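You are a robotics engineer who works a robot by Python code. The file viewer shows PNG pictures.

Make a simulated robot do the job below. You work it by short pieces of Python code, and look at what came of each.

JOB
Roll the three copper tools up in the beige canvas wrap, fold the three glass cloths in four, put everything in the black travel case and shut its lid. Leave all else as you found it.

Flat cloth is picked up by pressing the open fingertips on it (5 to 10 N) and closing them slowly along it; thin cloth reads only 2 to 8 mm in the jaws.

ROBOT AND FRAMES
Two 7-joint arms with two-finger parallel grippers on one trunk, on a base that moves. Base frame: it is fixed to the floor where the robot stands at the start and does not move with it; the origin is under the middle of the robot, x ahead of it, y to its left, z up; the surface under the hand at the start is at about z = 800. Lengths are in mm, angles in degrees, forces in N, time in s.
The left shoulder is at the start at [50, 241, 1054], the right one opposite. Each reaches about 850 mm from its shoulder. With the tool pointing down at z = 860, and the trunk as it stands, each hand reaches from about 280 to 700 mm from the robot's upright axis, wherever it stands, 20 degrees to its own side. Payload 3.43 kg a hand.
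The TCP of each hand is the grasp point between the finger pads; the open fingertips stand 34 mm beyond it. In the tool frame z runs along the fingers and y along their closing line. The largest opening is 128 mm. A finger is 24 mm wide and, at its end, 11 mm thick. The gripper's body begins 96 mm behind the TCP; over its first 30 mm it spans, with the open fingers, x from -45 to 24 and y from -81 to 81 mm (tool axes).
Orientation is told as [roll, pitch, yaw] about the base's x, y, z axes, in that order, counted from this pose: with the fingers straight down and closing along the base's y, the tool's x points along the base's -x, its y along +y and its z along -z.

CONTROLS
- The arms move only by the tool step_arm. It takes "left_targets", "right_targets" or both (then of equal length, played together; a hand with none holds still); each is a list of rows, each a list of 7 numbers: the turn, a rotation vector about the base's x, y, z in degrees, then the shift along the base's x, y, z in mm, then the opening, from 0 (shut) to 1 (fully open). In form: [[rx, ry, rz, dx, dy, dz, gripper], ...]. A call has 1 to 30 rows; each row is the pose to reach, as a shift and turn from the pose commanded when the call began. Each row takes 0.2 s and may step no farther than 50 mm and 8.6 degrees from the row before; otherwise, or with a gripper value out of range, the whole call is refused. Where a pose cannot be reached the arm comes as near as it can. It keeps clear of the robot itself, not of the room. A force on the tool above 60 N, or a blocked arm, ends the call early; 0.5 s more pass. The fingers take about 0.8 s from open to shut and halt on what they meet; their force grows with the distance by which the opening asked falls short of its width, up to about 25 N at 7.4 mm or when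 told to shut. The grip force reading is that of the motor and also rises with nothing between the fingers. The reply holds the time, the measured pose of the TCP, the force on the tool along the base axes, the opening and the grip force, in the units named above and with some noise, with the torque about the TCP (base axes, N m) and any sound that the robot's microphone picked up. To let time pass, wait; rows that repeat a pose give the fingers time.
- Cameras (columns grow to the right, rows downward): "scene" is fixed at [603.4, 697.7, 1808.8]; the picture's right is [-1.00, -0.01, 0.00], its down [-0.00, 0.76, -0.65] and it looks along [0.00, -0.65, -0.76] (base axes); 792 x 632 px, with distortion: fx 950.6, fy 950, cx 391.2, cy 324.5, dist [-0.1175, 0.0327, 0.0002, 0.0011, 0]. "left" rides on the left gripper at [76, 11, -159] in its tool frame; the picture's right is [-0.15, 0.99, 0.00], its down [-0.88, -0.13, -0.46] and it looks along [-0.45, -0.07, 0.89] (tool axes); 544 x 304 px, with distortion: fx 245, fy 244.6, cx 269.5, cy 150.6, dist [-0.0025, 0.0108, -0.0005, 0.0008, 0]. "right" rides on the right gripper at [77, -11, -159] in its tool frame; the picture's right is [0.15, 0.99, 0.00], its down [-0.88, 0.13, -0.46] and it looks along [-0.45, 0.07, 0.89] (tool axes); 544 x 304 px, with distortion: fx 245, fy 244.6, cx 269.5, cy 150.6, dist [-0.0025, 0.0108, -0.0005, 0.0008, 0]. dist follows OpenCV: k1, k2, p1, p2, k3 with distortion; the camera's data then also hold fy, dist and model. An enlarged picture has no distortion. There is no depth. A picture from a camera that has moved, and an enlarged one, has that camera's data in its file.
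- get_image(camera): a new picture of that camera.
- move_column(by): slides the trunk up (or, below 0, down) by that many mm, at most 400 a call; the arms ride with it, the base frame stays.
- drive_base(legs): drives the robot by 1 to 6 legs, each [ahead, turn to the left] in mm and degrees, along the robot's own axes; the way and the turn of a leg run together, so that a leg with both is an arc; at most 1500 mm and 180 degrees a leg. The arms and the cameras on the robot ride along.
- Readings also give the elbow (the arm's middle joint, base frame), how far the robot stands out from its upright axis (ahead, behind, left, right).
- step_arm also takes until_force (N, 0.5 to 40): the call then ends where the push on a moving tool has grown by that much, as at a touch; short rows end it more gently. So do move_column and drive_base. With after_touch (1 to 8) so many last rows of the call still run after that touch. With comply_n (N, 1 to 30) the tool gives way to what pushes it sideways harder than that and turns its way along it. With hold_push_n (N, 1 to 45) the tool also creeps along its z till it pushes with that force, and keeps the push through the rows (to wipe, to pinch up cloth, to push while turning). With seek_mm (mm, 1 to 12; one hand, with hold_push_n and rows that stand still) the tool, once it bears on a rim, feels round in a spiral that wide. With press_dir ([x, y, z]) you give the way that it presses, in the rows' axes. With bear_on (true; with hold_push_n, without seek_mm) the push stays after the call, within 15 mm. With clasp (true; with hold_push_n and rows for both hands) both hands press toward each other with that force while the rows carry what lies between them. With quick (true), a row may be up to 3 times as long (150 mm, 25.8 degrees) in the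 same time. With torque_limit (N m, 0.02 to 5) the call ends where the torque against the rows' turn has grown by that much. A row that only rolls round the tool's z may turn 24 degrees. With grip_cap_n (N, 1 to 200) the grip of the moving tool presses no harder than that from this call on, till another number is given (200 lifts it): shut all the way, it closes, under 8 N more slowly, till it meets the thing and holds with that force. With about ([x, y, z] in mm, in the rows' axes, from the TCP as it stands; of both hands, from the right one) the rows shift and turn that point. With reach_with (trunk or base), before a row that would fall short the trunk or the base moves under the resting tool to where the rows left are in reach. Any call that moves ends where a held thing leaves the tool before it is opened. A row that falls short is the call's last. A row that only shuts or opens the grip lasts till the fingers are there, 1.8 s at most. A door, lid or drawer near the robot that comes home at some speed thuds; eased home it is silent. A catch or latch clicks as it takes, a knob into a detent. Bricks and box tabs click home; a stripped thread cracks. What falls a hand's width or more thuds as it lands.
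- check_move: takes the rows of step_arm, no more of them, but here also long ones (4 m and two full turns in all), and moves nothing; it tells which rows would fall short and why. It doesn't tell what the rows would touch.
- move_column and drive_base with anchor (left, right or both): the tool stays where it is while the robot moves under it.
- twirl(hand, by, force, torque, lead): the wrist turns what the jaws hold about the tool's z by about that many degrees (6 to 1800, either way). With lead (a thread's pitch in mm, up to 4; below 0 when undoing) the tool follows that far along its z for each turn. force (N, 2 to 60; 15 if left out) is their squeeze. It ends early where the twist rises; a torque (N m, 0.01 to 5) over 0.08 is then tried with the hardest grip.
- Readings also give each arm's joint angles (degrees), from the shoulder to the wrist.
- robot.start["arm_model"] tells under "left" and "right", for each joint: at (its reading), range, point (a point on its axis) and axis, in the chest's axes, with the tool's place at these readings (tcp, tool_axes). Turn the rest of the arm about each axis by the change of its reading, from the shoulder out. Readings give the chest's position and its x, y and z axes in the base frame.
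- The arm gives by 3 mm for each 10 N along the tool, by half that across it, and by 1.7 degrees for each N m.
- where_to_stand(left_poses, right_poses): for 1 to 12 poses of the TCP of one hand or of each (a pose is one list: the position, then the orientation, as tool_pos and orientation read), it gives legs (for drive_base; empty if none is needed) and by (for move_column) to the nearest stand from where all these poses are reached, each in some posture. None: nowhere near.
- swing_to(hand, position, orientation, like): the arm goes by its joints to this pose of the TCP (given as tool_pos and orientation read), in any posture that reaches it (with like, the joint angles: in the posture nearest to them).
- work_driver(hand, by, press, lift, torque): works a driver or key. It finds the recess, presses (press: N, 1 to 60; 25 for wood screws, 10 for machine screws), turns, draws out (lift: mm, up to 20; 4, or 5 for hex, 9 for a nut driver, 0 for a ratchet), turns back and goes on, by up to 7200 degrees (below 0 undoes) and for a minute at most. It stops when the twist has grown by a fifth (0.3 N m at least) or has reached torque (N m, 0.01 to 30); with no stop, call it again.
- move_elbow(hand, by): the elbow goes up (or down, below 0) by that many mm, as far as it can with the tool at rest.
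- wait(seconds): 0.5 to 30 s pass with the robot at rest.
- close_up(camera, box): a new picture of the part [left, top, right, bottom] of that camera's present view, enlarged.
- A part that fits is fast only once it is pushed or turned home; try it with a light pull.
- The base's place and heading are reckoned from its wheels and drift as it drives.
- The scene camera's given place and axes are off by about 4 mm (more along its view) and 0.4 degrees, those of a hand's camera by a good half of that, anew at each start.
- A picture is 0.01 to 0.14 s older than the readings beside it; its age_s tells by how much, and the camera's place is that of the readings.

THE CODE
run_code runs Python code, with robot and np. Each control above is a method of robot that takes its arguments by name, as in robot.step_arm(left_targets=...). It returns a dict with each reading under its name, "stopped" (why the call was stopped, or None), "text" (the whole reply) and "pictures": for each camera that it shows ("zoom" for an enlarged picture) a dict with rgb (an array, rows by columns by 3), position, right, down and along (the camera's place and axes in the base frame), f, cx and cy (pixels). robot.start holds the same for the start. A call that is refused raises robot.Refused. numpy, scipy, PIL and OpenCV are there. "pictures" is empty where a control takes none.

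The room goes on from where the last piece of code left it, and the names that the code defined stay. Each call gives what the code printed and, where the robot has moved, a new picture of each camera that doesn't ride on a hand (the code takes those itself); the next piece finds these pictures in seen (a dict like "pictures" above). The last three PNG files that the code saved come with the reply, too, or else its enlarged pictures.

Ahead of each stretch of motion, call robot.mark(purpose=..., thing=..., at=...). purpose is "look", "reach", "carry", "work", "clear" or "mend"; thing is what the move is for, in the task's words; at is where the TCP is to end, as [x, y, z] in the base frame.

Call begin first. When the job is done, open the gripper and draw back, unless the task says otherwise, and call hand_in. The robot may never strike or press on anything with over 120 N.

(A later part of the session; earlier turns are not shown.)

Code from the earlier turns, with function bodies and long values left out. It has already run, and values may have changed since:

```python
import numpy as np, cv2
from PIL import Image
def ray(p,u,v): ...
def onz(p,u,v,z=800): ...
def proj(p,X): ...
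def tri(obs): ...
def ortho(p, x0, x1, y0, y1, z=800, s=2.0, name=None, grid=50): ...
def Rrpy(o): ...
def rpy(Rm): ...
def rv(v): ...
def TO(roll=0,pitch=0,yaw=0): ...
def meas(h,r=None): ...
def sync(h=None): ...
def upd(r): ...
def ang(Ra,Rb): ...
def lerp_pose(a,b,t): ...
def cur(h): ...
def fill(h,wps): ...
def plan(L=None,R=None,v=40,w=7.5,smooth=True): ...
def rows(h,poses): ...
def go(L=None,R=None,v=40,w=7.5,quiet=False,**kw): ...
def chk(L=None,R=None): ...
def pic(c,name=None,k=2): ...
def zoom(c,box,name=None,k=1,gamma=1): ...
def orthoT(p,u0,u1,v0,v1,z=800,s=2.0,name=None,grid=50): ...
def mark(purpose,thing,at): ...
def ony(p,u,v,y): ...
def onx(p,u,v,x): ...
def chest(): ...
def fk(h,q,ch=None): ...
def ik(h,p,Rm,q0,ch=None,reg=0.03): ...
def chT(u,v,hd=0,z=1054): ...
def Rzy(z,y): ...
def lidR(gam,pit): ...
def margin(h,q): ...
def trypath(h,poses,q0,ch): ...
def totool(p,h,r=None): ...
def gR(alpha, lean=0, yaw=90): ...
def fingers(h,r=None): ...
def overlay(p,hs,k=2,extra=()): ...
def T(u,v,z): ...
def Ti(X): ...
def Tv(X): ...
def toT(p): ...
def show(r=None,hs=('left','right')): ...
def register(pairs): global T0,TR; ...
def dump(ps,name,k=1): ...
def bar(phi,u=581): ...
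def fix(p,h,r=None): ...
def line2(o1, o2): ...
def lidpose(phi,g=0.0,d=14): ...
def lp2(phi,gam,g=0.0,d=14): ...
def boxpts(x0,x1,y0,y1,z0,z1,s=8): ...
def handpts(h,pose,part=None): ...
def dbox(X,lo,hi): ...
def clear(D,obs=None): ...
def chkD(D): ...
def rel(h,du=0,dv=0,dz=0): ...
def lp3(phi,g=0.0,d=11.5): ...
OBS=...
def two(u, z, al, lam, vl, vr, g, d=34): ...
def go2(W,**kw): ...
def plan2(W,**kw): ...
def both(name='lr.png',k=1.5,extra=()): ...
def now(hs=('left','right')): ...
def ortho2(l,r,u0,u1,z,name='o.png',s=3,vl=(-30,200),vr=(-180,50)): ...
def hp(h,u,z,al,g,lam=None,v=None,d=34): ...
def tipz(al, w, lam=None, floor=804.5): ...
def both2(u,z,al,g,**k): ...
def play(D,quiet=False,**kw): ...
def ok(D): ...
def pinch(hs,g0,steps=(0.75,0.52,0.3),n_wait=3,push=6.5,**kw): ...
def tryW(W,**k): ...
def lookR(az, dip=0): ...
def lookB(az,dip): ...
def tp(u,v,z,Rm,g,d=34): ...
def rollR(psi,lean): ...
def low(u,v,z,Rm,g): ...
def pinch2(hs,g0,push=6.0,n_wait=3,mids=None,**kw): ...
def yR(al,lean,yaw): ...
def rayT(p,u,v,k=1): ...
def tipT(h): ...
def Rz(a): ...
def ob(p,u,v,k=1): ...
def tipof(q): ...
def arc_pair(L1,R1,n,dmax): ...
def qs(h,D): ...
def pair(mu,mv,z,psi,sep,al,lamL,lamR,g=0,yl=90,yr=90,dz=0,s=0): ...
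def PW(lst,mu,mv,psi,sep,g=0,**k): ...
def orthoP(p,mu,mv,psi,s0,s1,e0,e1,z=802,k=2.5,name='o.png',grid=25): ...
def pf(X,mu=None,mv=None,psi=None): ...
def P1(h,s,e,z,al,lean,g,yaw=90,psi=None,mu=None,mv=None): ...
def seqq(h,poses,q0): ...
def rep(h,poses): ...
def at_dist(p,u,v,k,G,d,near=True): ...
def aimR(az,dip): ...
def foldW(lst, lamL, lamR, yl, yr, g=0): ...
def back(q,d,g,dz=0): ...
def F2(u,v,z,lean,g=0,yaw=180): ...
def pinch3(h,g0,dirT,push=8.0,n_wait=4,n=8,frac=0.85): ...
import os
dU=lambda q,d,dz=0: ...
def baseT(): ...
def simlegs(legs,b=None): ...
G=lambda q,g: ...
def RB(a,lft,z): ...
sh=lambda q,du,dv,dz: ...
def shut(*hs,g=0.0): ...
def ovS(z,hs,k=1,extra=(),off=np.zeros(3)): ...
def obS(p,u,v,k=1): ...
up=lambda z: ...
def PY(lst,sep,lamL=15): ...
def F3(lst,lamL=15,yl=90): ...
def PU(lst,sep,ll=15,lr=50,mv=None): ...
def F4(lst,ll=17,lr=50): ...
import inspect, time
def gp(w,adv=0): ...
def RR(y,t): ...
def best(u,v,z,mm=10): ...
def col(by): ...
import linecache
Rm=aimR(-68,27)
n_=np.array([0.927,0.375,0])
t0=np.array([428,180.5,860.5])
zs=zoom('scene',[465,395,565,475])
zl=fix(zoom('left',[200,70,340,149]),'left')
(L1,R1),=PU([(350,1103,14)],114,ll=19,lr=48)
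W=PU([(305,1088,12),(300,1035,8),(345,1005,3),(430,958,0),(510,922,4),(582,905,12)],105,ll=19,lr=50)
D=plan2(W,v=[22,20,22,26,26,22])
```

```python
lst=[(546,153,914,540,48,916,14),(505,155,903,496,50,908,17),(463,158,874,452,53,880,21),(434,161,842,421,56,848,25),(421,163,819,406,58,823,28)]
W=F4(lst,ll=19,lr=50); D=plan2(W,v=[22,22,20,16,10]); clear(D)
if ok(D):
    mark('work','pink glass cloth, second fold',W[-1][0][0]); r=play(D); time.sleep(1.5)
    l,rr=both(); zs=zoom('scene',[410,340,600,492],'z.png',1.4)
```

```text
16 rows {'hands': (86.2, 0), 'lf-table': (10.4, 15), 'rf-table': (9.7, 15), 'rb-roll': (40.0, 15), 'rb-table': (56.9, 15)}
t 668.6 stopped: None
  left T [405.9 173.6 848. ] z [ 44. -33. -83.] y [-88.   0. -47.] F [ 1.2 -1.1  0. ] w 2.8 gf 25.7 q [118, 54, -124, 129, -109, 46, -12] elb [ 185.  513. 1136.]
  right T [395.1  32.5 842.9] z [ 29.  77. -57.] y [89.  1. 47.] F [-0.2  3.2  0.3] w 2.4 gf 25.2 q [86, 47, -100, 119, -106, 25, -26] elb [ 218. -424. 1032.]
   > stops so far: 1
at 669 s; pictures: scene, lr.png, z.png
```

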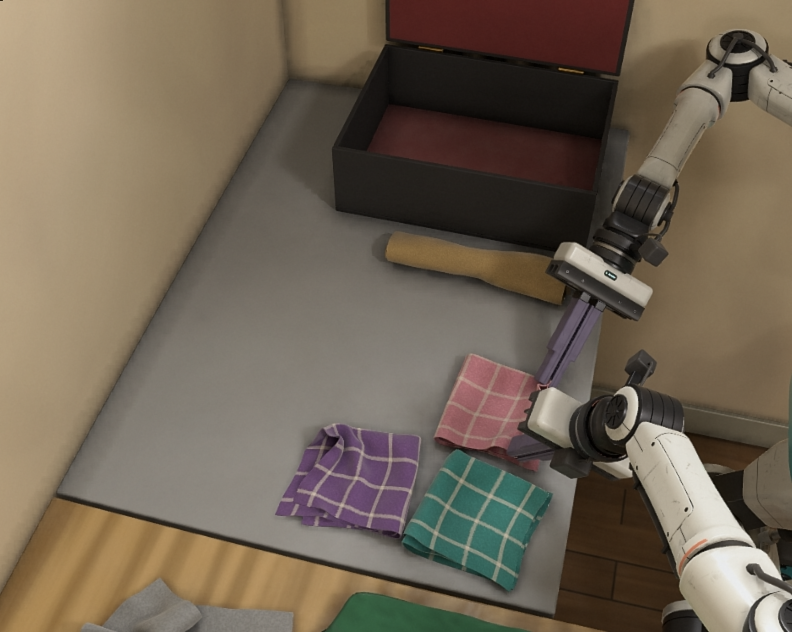

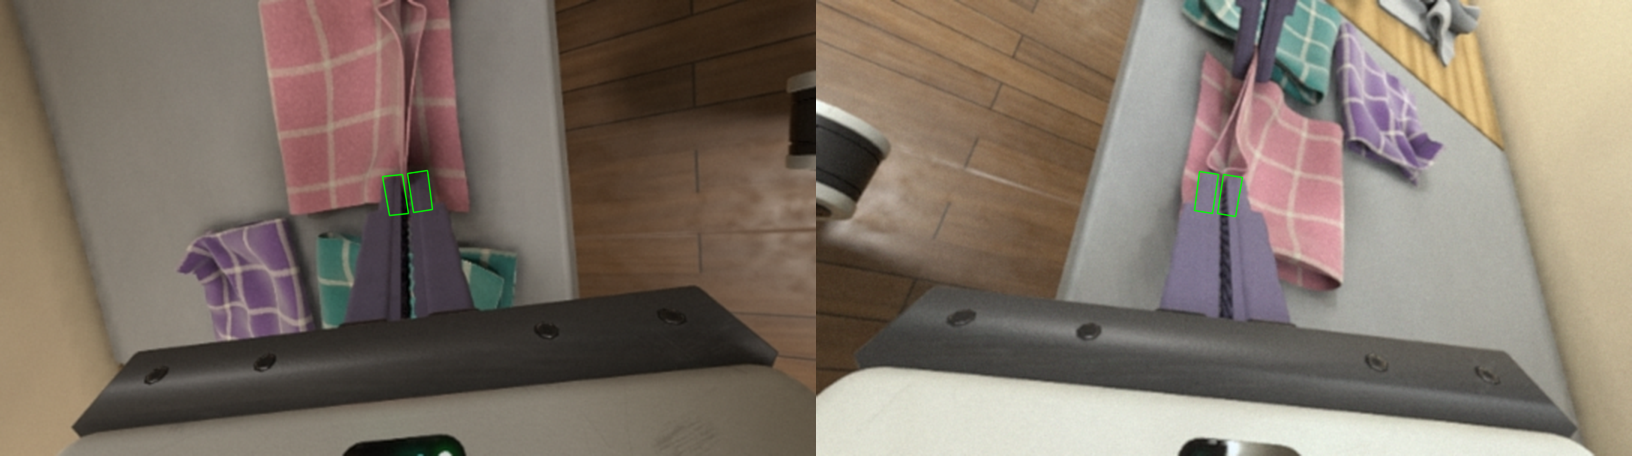

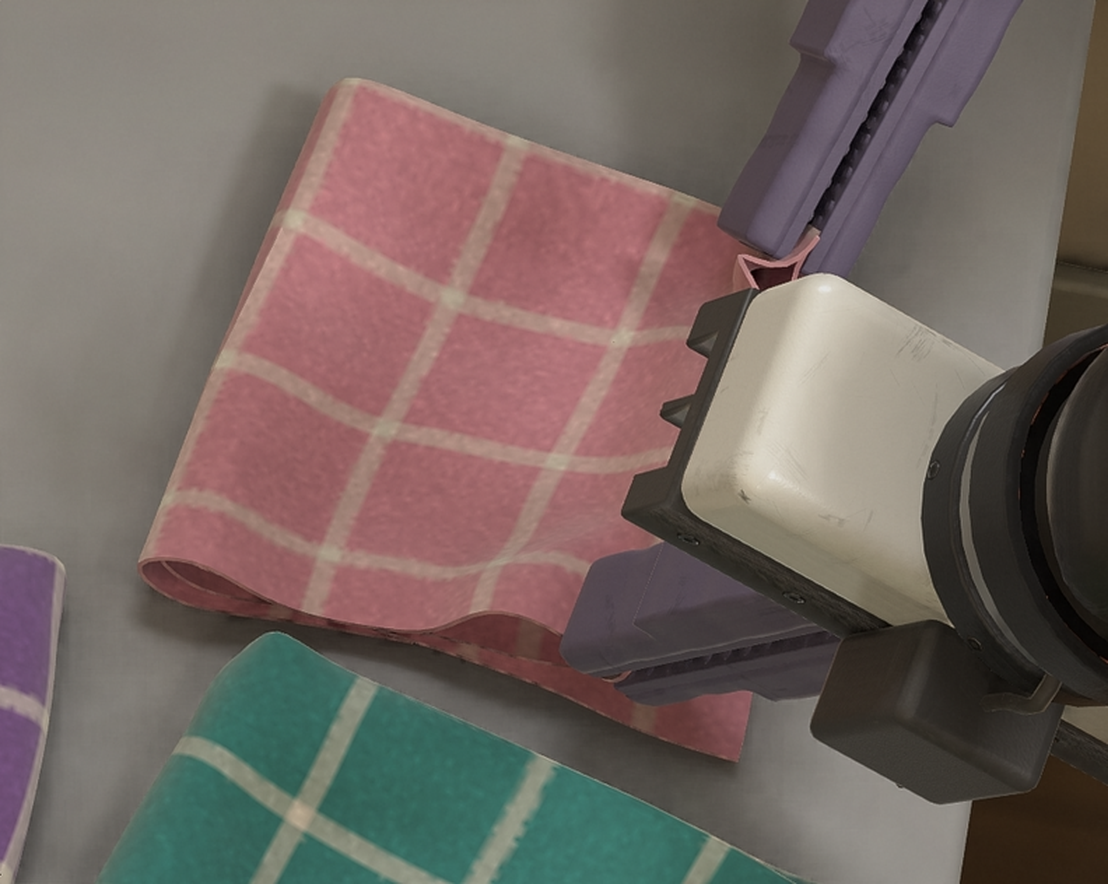

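```python
(l1,r1),=F4([(417,167,818,400,59,823,29)],ll=19,lr=50)
r=play(plan([l1],[r1],v=7),quiet=True)
L=[G(l1,0.08),G(l1,0.16),G(l1,0.16),back(l1,14,0.16),back(l1,40,0.16,5),sh(back(l1,75,0.19),25,0,25)]
R=[G(r1,0.08),G(r1,0.16),G(r1,0.16),sh(back(r1,12,0.16),-4,0,2),sh(back(r1,40,0.16),-5,0,10),sh(back(r1,75,0.25),20,0,35)]
D=plan(L,R,v=[30,30,30,25,25,30]); clear(D)
if ok(D):
    mark('clear','pink glass cloth',L[-1][0]); r=play(D); time.sleep(1.5)
    l,rr=both()
    orthoT(l,340,580,0,230,808,3,'/tmp/o1.png',25); orthoT(rr,340,580,0,230,808,3,'/tmp/o2.png',25)
    dump([np.array(Image.open('/tmp/o1.png')),np.array(Image.open('/tmp/o2.png'))],'o.png')
    os.remove('/tmp/o1.png'); os.remove('/tmp/o2.png')
```

```text
8 rows {'hands': (90.7, 0), 'lf-table': (4.3, 2), 'rf-table': (4.7, 2), 'rb-table': (58.7, 0), 'rb-roll': (43.3, 2)}
t 672.2 stopped: None
  left T [392.1 203.2 933.6] z [ 46. -33. -82.] y [-87.   0. -49.] F [ 0.5 -2.9  0.8] w 24.8 gf 0.0 q [131, 63, -119, 131, -90, 55, -25] elb [ 132.  541. 1148.]
  right T [385.6 -24.4 920.7] z [ 31.  77. -56.] y [88.  0. 48.] F [-0.4  3.9  0.3] w 32.3 gf 0.1 q [94, 60, -94, 125, -84, 32, -42] elb [ 167. -468. 1064.]
   > stops so far: 1
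at 672 s; pictures: scene, lr.png, o.png
```

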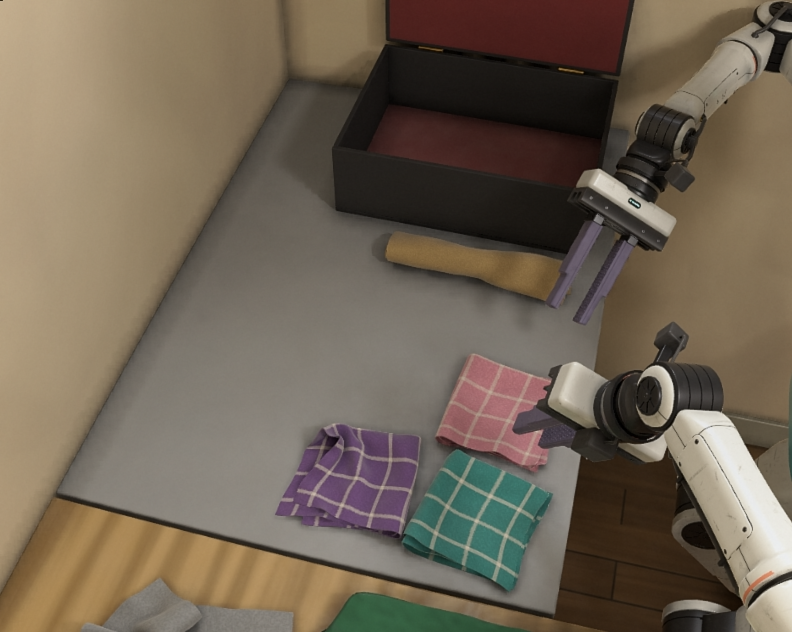

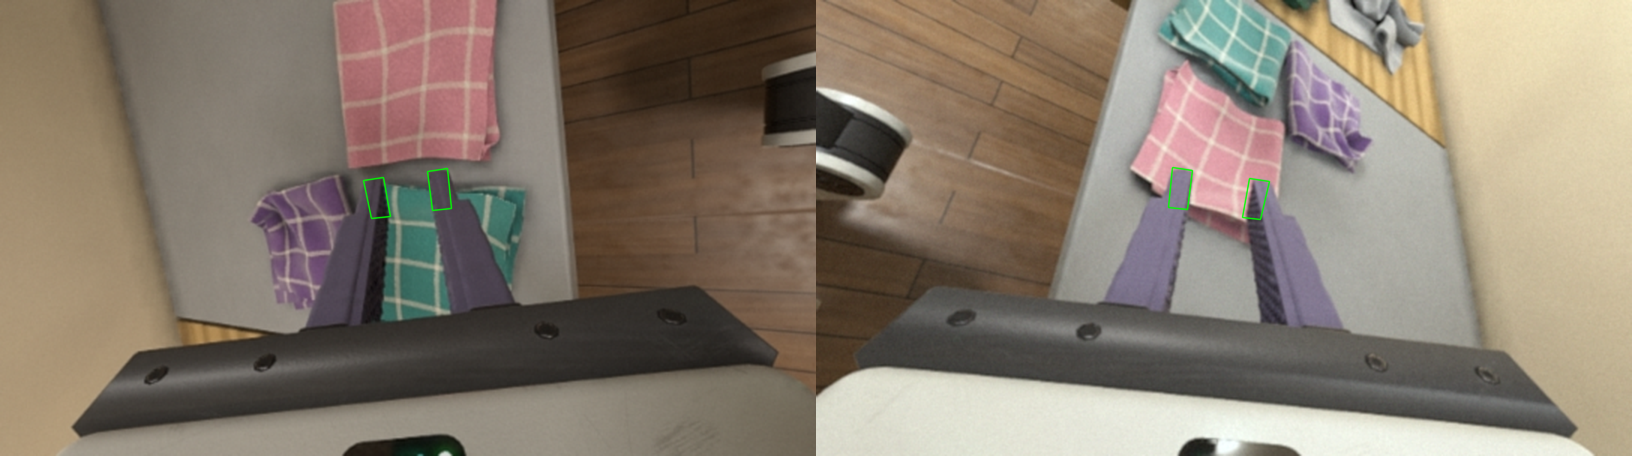

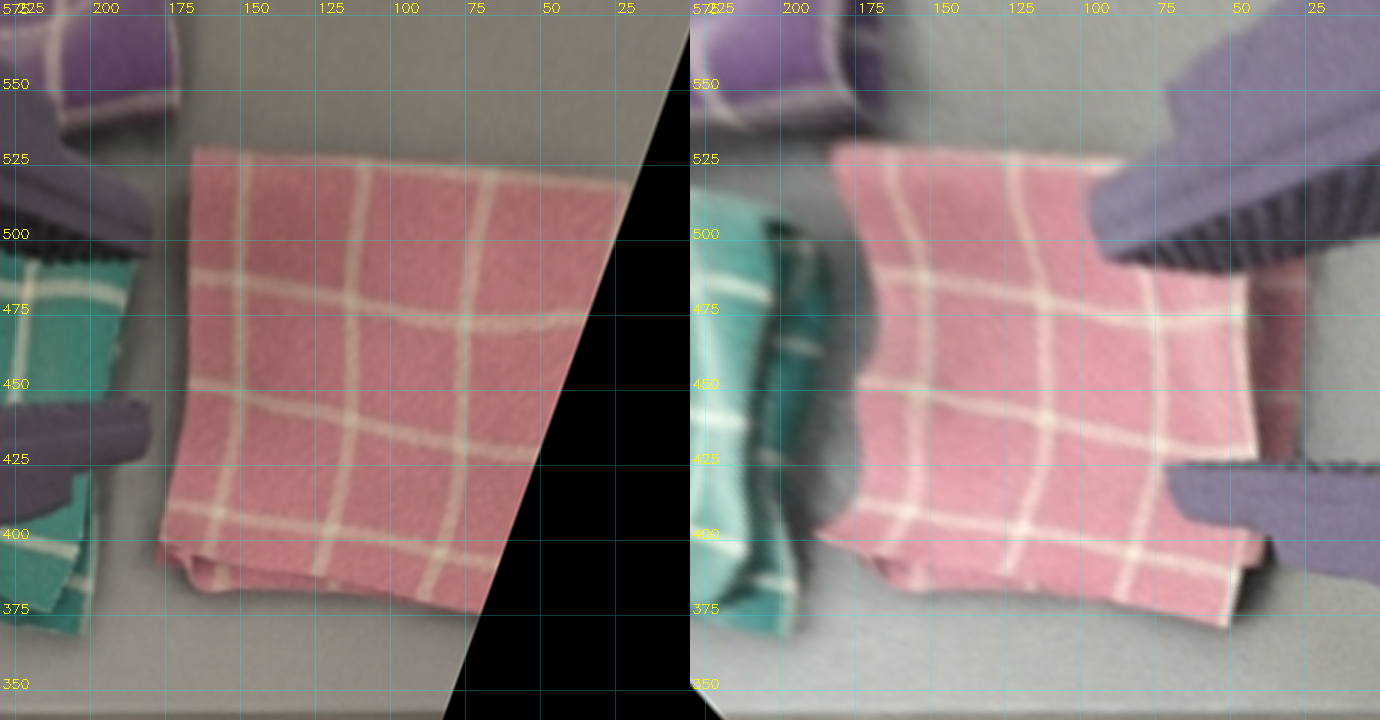

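```python
ks=sorted([k for k in linecache.cache if k.startswith('code')],key=lambda k:int(k[4:]))
idx=[k for k in ks if 'rollR(' in ''.join(linecache.cache[k][2]) and int(k[4:])<245]
print(idx)
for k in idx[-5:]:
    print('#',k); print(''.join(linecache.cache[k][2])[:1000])
zs=zoom('scene',[370,190,600,330],'z.png',1.5)
orthoT(zs,370,720,-240,-70,822,3.2,'o.png',25)
```

```text
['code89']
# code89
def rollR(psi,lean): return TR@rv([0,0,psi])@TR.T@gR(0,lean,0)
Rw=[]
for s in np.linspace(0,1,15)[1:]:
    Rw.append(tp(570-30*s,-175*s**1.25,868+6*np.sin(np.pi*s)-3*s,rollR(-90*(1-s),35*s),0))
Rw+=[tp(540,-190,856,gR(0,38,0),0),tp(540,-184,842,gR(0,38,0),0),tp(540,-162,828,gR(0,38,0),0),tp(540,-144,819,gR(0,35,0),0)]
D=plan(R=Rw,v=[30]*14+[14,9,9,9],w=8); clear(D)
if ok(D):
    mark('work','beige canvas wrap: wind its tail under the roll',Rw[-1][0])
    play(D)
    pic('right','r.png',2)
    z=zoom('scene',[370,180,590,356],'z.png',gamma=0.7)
at 672 s; pictures: z.png, o.png
```

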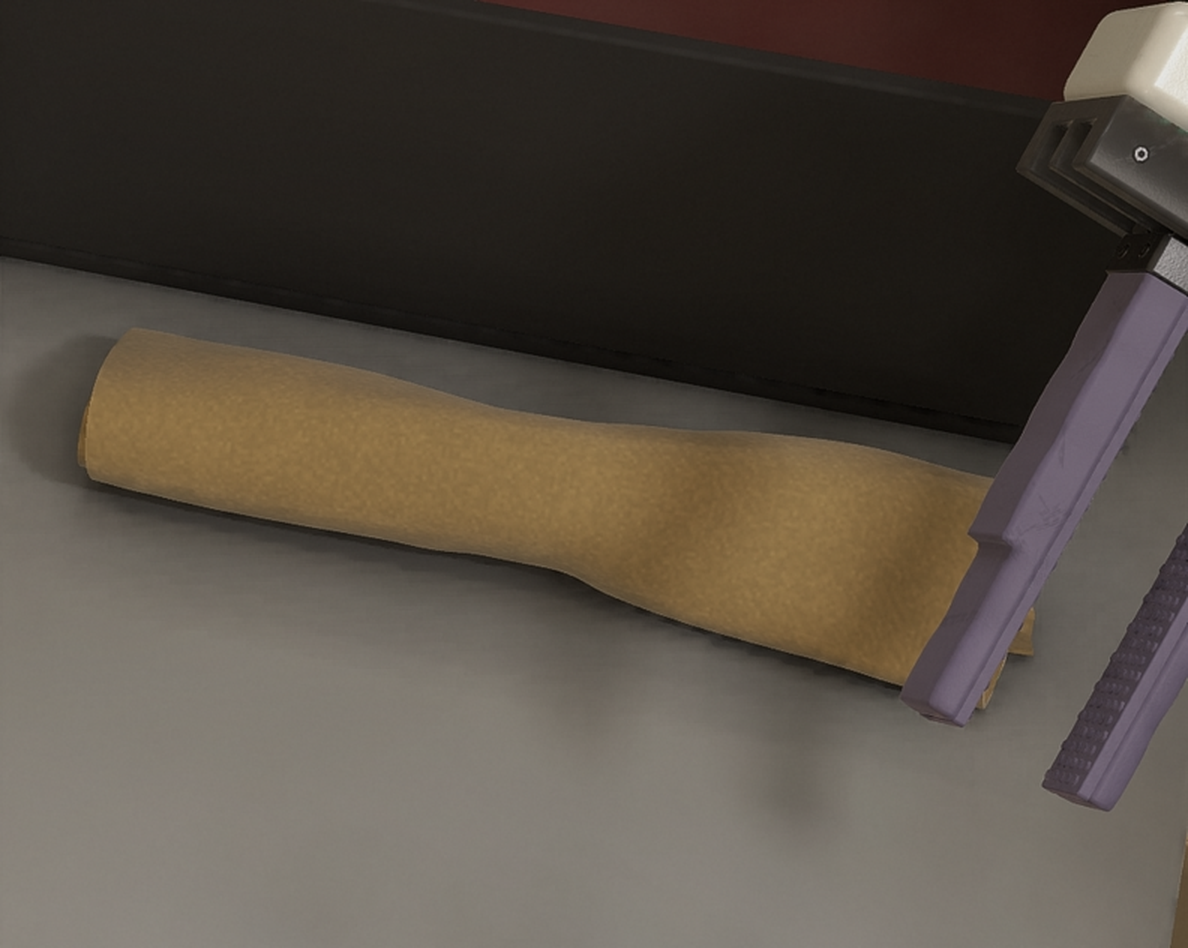

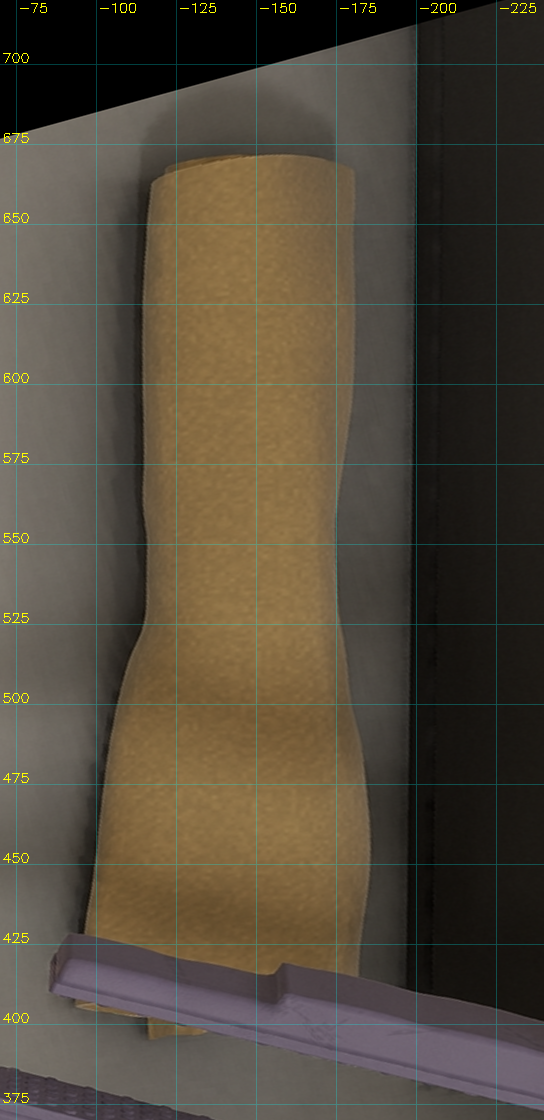

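```python
del OBS['roll']
RPl=Rz(-5)@gR(2,8,90); qPl=tp(516,96,808,RPl,0.22)
Rw=[tp(470,-60,905,gR(14,-25,-48),0.45),tp(530,-130,890,gR(2,-4,-8),0.6),tp(540,-141,862,gR(0,0,0),0.6)]
Lw=[tp(460,160,895,gR(18,15,90),0.2),tp(505,110,875,Rz(-4)@gR(5,9,90),0.22),back(qPl,48,0.22)]
D=plan(Lw,Rw,v=[30,30,15],w=7.5); clear(D); qs('left',D); qs('right',D)
mark('reach','beige canvas wrap (the roll)',T(540,-141,836))
if ok(D):
    r=play(D); l,rr=both()
    zr=fix(zoom('right',[130,0,410,158]),'right'); orthoT(zr,380,620,-230,-60,825,3,'/tmp/o1.png',20)
    zl=fix(zoom('left',[170,20,390,144]),'left'); orthoT(zl,380,620,10,180,812,3,'/tmp/o2.png',20)
    dump([np.array(Image.open('/tmp/o2.png')),np.array(Image.open('/tmp/o1.png'))],'o.png'); os.remove('/tmp/o1.png'); os.remove('/tmp/o2.png')
```

```text
15 rows {'hands': (102.0, 14), 'rf-case': (23.6, 14), 'lf-table': (53.0, 14)}
left 0.0 16.5 [ 110.   17. -112.   68.  -61.   76.  -50.] [ 290.  345. 1151.]
right 0.0 22.7 [ 103.   20.  -99.   58.  -78.   92. -144.] [ 286. -302. 1115.]
t 675.8 stopped: None
  left T [513.9 108.2 889.5] z [  2. -15. -99.] y [-100.    9.   -4.] F [ 1.6 -0.   0.1] w 27.9 gf 0.0 q [110, 18, -112, 69, -61, 76, -50] elb [ 289.  347. 1151.]
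  right T [ 539.7 -141.1  897.2] z [  -0.   -1. -100.] y [ -0. 100.  -1.] F [ 0.9  2.2 -0.2] w 76.6 gf 0.0 q [102, 20, -98, 58, -78, 93, -144] elb [ 287. -300. 1115.]
   > stops so far: 1
at 676 s; pictures: scene, lr.png, o.png
```

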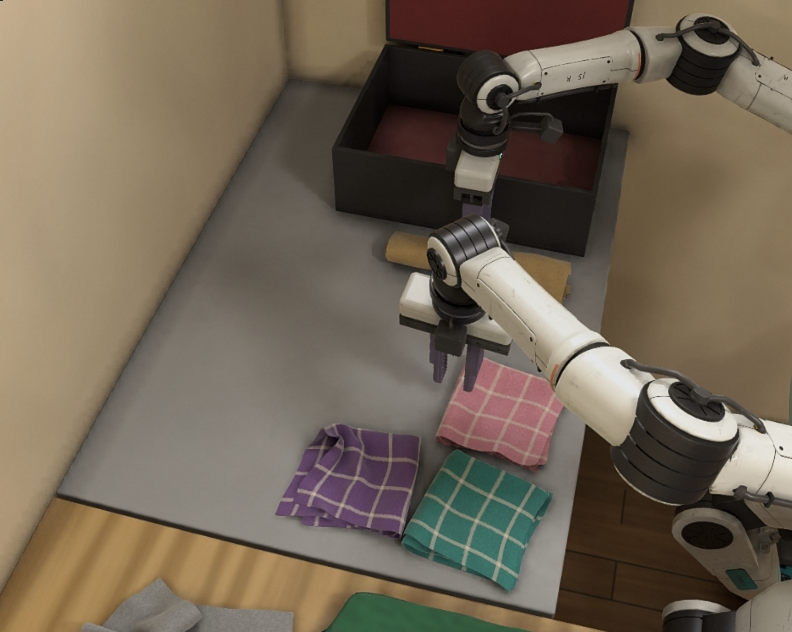

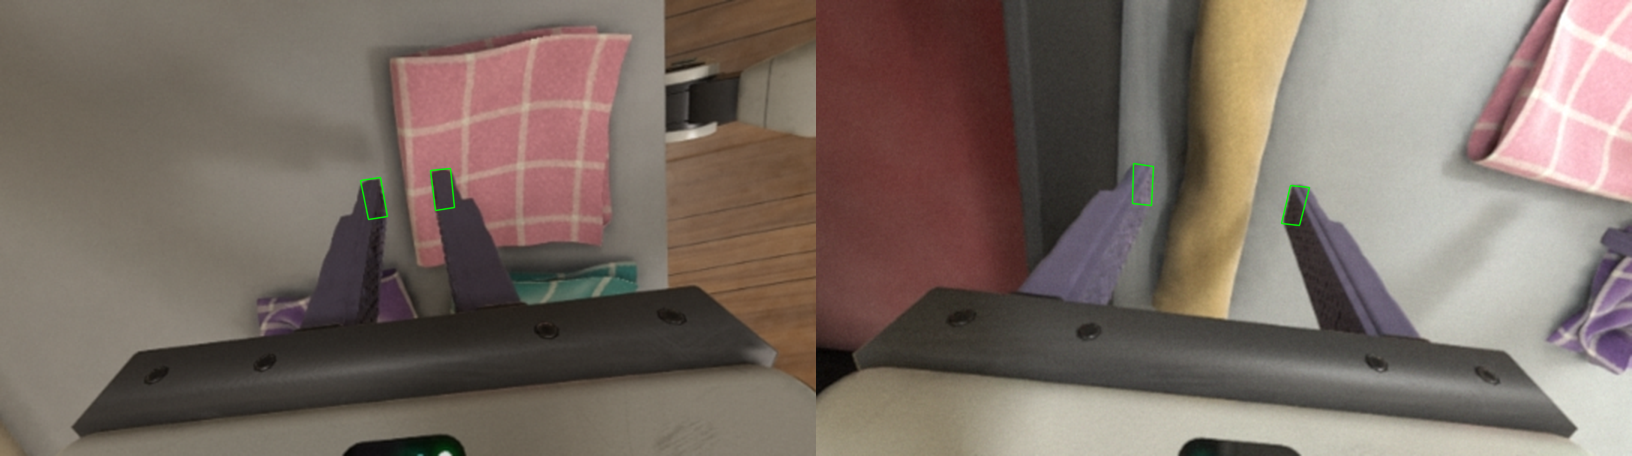

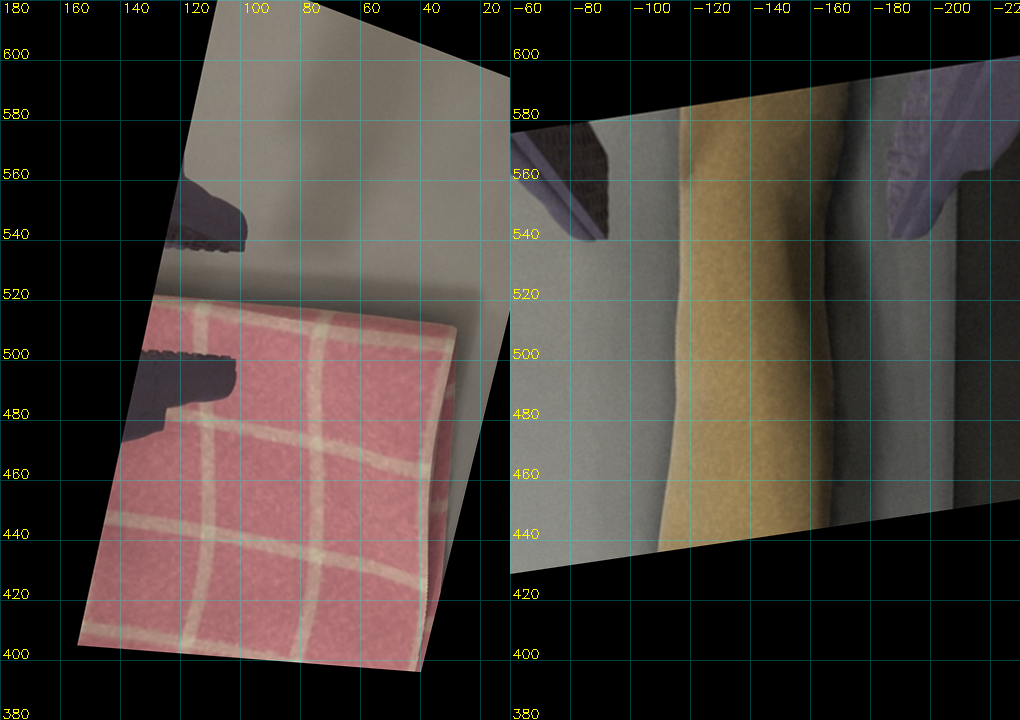

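```python
zr2=fix(zoom('right',[60,0,260,190]),'right')
for z_ in (923,800):
    orthoT(zr2,440,600,-290,-170,z_,4,f'/tmp/o{z_}.png',10)
dump([np.array(Image.open('/tmp/o923.png')),np.array(Image.open('/tmp/o800.png'))],'o.png'); os.remove('/tmp/o923.png'); os.remove('/tmp/o800.png')
qPl=tp(508.5,96,813,RPl,0.22)
D=plan([back(qPl,20,0.22),qPl],[tp(540,-140.5,815,gR(0,0,0),0.56),tp(540,-140.5,802.5,gR(0,0,0),0.56)],v=[16,7]); clear(D)
```

```text
6 rows {'hands': (95.9, 5), 'lf-table': (10.5, 5), 'rf-case': (24.6, 0), 'rf-table': (2.5, 5), 'rb-case': (19.0, 5)}
at 676 s; pictures: o.png
```

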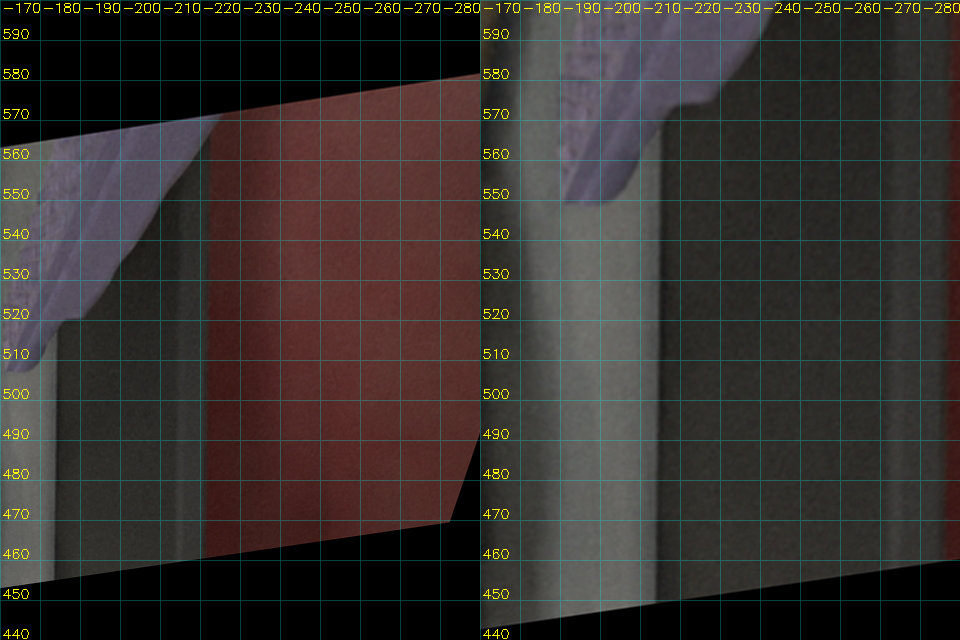

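```python
OBS['case']=([383,-503,700],[776,-214,923]); OBS['lid']=([383,-530,920],[776,-501,1215])
clear(D)
if ok(D):
    r=play(D,quiet=True)
    p0=cur('right'); r=go(R=[G(p0,g) for g in (0.45,0.33)],quiet=True); r=shut('right')
    pic('right','r.png',2)
```

```text
6 rows {'hands': (95.9, 5), 'lf-table': (10.5, 5), 'rf-case': (17.6, 0), 'rf-table': (2.5, 5), 'rb-case': (13.4, 5)}
t 684.3 stopped: None
  right T [ 539.7 -140.4  837.6] z [  -0.   -1. -100.] y [ -0. 100.  -1.] F [0.4 0.1 0.9] w 24.2 gf 24.8 q [98, 21, -102, 60, -80, 86, -143] elb [ 290. -304. 1091.]
   > stops so far: 1
at 684 s; pictures: scene, r.png
```

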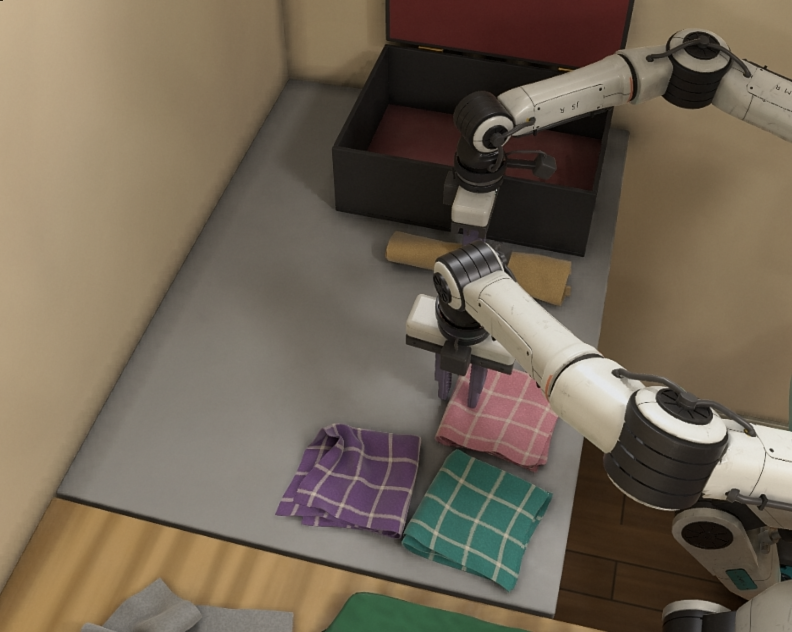

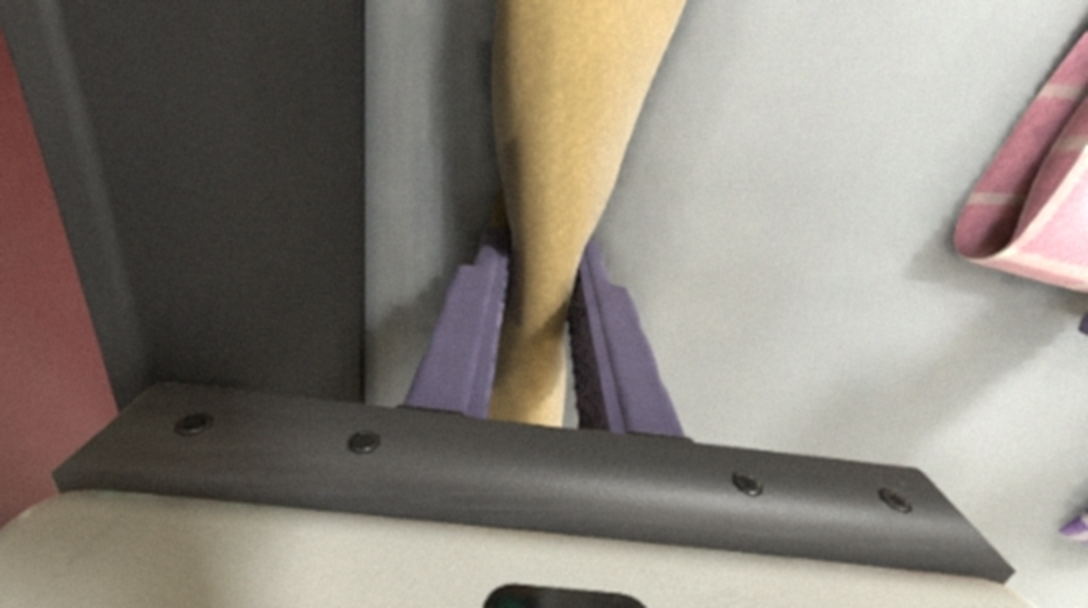

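```python
mark('carry','beige canvas wrap (the roll)',T(560,-285,845))
r=go(R=[tp(540,-140.5,812,gR(0,0,0),0),tp(540,-138,885,gR(0,0,0),0)],v=[3.4,12]); time.sleep(1)
l,rr=both(); zs=zoom('scene',[360,140,620,330],'z.png',1.4)
```

```text
t 686.7 stopped: None
  right T [ 540.1 -137.7  920. ] z [  -0.   -1. -100.] y [ -0. 100.  -1.] F [ 0.6  1.9 -3.8] w 24.2 gf 24.6 q [105, 19, -99, 56, -77, 95, -144] elb [ 286. -293. 1127.]
   > stops so far: 1
at 688 s; pictures: scene, lr.png, z.png
```

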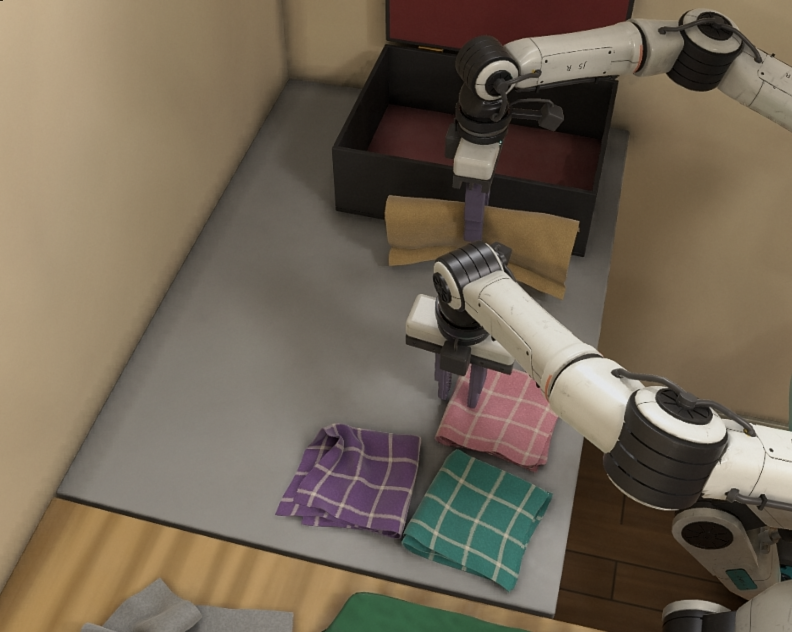

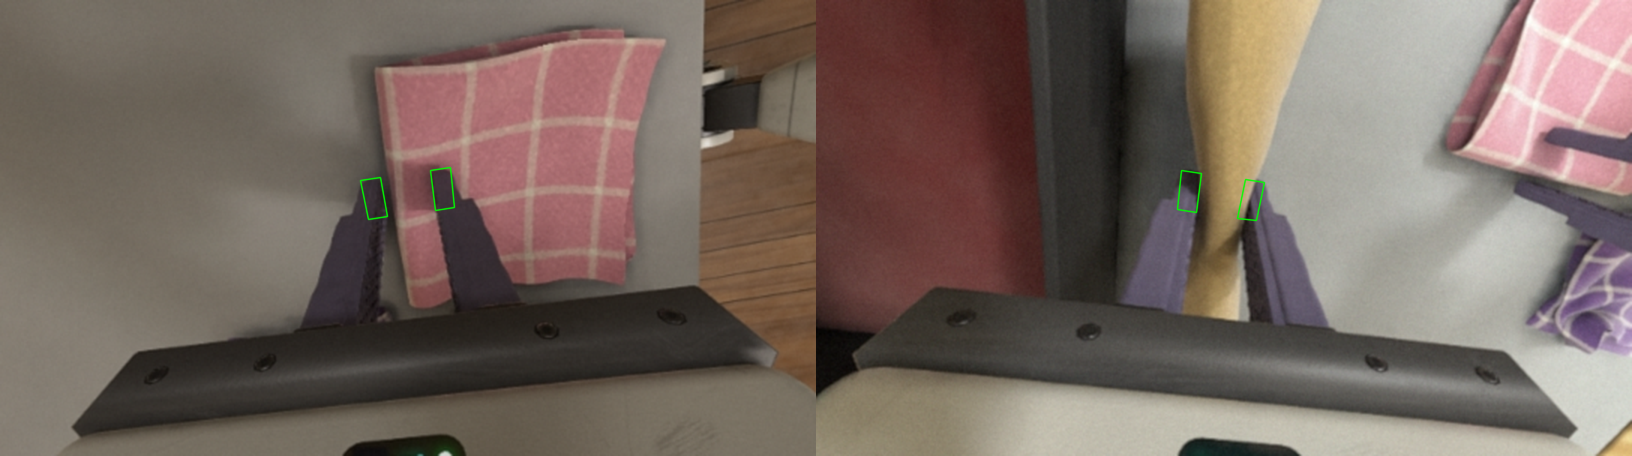

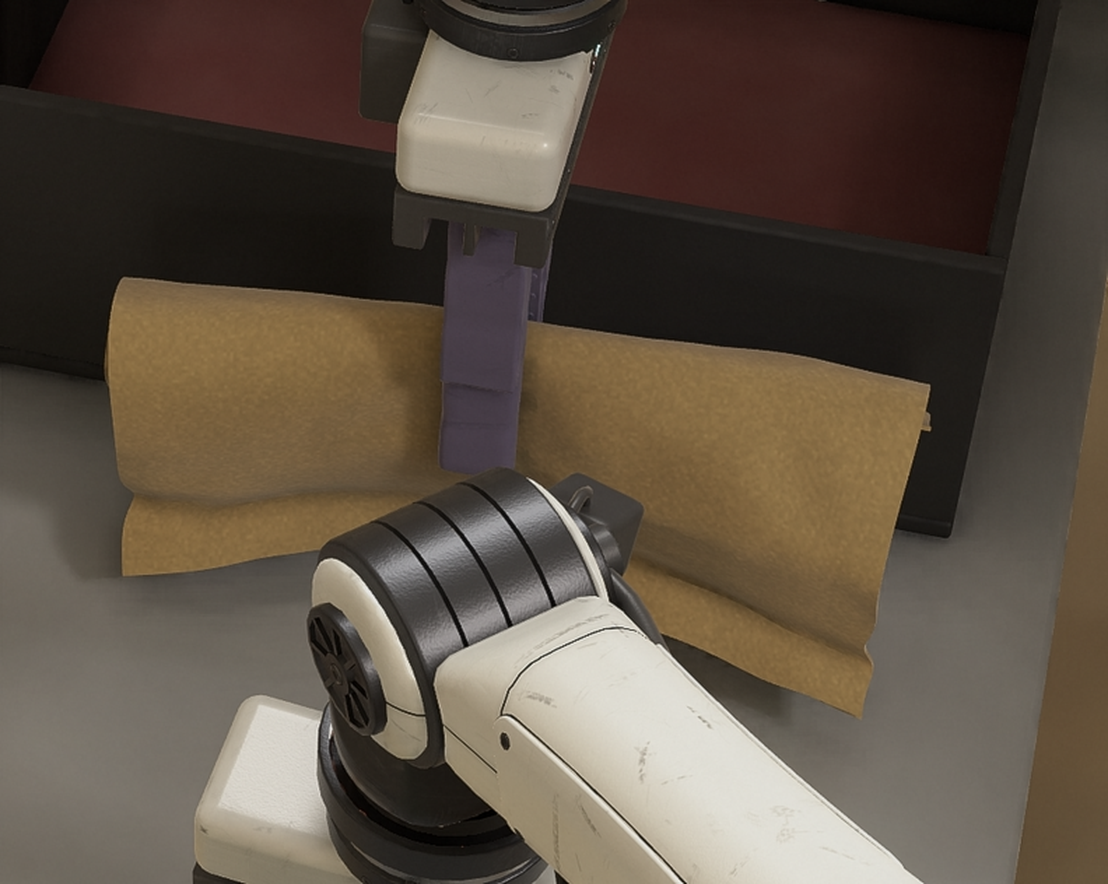

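```python
CW={'front':([383,-222,700],[776,-214,923]),'near':([383,-503,700],[392,-214,923]),'far':([767,-503,700],[776,-214,923]),'back':([383,-503,700],[776,-494,923]),'floor':([383,-503,700],[776,-214,808]),'lid':OBS['lid'],'rwall':OBS['rwall'],'wall':OBS['wall']}
Ra_=[tp(545,-140,975,gR(0,0,0),0),tp(550,-175,1012,gR(0,3,0),0),tp(556,-290,1012,gR(0,14,0),0),tp(560,-365,975,gR(0,22,0),0),tp(560,-398,915,gR(0,26,0),0),tp(560,-398,878,gR(0,26,0),0)]
Rb_=[tp(560,-375,860,gR(0,22,0),0),tp(560,-338,846,gR(0,16,0),0),tp(560,-308,832,gR(0,10,0),0),tp(560,-290,820,gR(0,5,0),0),tp(560,-282,813,gR(0,2,0),0)]
rep('right',Ra_+Rb_)
D=plan(R=Ra_+Rb_,v=[18,18,22,20,16,12,10,11,10,8,5]); clear(D,CW); print(ok(D))
```

```text
r [ 545. -140.  975.] 0.0 11 [112, 13, -97, 42, -75, 104, -151] [ 282. -262. 1165.]
   r [ 550. -175. 1012.] 0.0 5 [115, 9, -99, 30, -77, 110, -160] [ 279. -242. 1180.]
   r [ 556. -290. 1012.] 2.8 3 [114, 16, -100, 33, -89, 110, -169] [ 273. -281. 1176.]
   r [ 560. -365.  975.] 4.7 3 [114, 24, -111, 42, -90, 103, -169] [ 264. -320. 1167.]
   r [ 560. -398.  915.] 0.8 3 [110, 27, -115, 46, -92, 98, -167] [ 265. -337. 1143.]
   r [ 560. -398.  878.] 0.0 6 [107, 28, -115, 49, -93, 94, -164] [ 266. -344. 1128.]
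   r [ 560. -375.  860.] 0.0 8 [105, 29, -114, 50, -90, 93, -163] [ 268. -344. 1121.]
   r [ 560. -338.  846.] 0.0 10 [104, 28, -111, 51, -87, 92, -161] [ 270. -343. 1115.]
   r [ 560. -308.  832.] 0.0 11 [102, 29, -108, 51, -83, 90, -160] [ 271. -344. 1108.]
   r [ 560. -290.  820.] 0.0 12 [100, 29, -106, 51, -81, 89, -160] [ 271. -348. 1100.]
   r [ 560. -282.  813.] 0.0 11 [99, 30, -105, 51, -79, 88, -161] [ 270. -351. 1094.]
43 rows {'hands': (95.4, 0), 'rf-front': (38.1, 42), 'rf-floor': (4.6, 42), 'rb-front': (17.7, 42)}
True
at 689 s; pictures: scene
```

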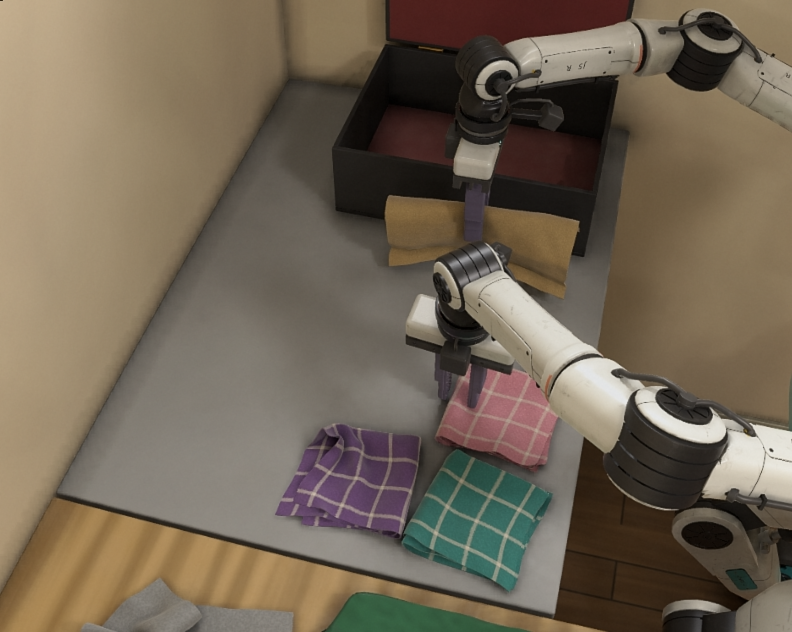

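```python
def RY(y,le): return Rz(y)@gR(0,le,0)
Ra_=[tp(540,-138,975,RY(-4,0),0),tp(540,-172,1010,RY(-9,3),0),tp(543,-290,1010,RY(-13,14),0),tp(548,-362,975,RY(-13,22),0),tp(552,-395,920,RY(-9,26),0),tp(553,-398,882,RY(-6,26),0)]
D=plan(R=Ra_,v=[18,18,22,20,16,12]); clear(D,CW); qs('right',D)
if ok(D):
    r=play(D); time.sleep(1)
    pic('right','r.png',2); zs=zoom('scene',[340,20,640,260],'z.png',1.4,0.75)
```

```text
26 rows {'hands': (95.2, 0), 'rf-front': (58.5, 0)}
right 0.0 3.0 [ 107.   27. -116.   46.  -91.   97. -161.] [ 270. -337. 1128.]
t 694.4 stopped: None
  right T [ 554.6 -383.4  912.7] z [ -5. -44. -90.] y [  9.  89. -44.] F [-0.7  0.6 -3.3] w 23.4 gf 22.2 q [106, 27, -115, 45, -92, 97, -161] elb [ 271. -336. 1126.]
   > stops so far: 1
at 695 s; pictures: scene, r.png, z.png
```

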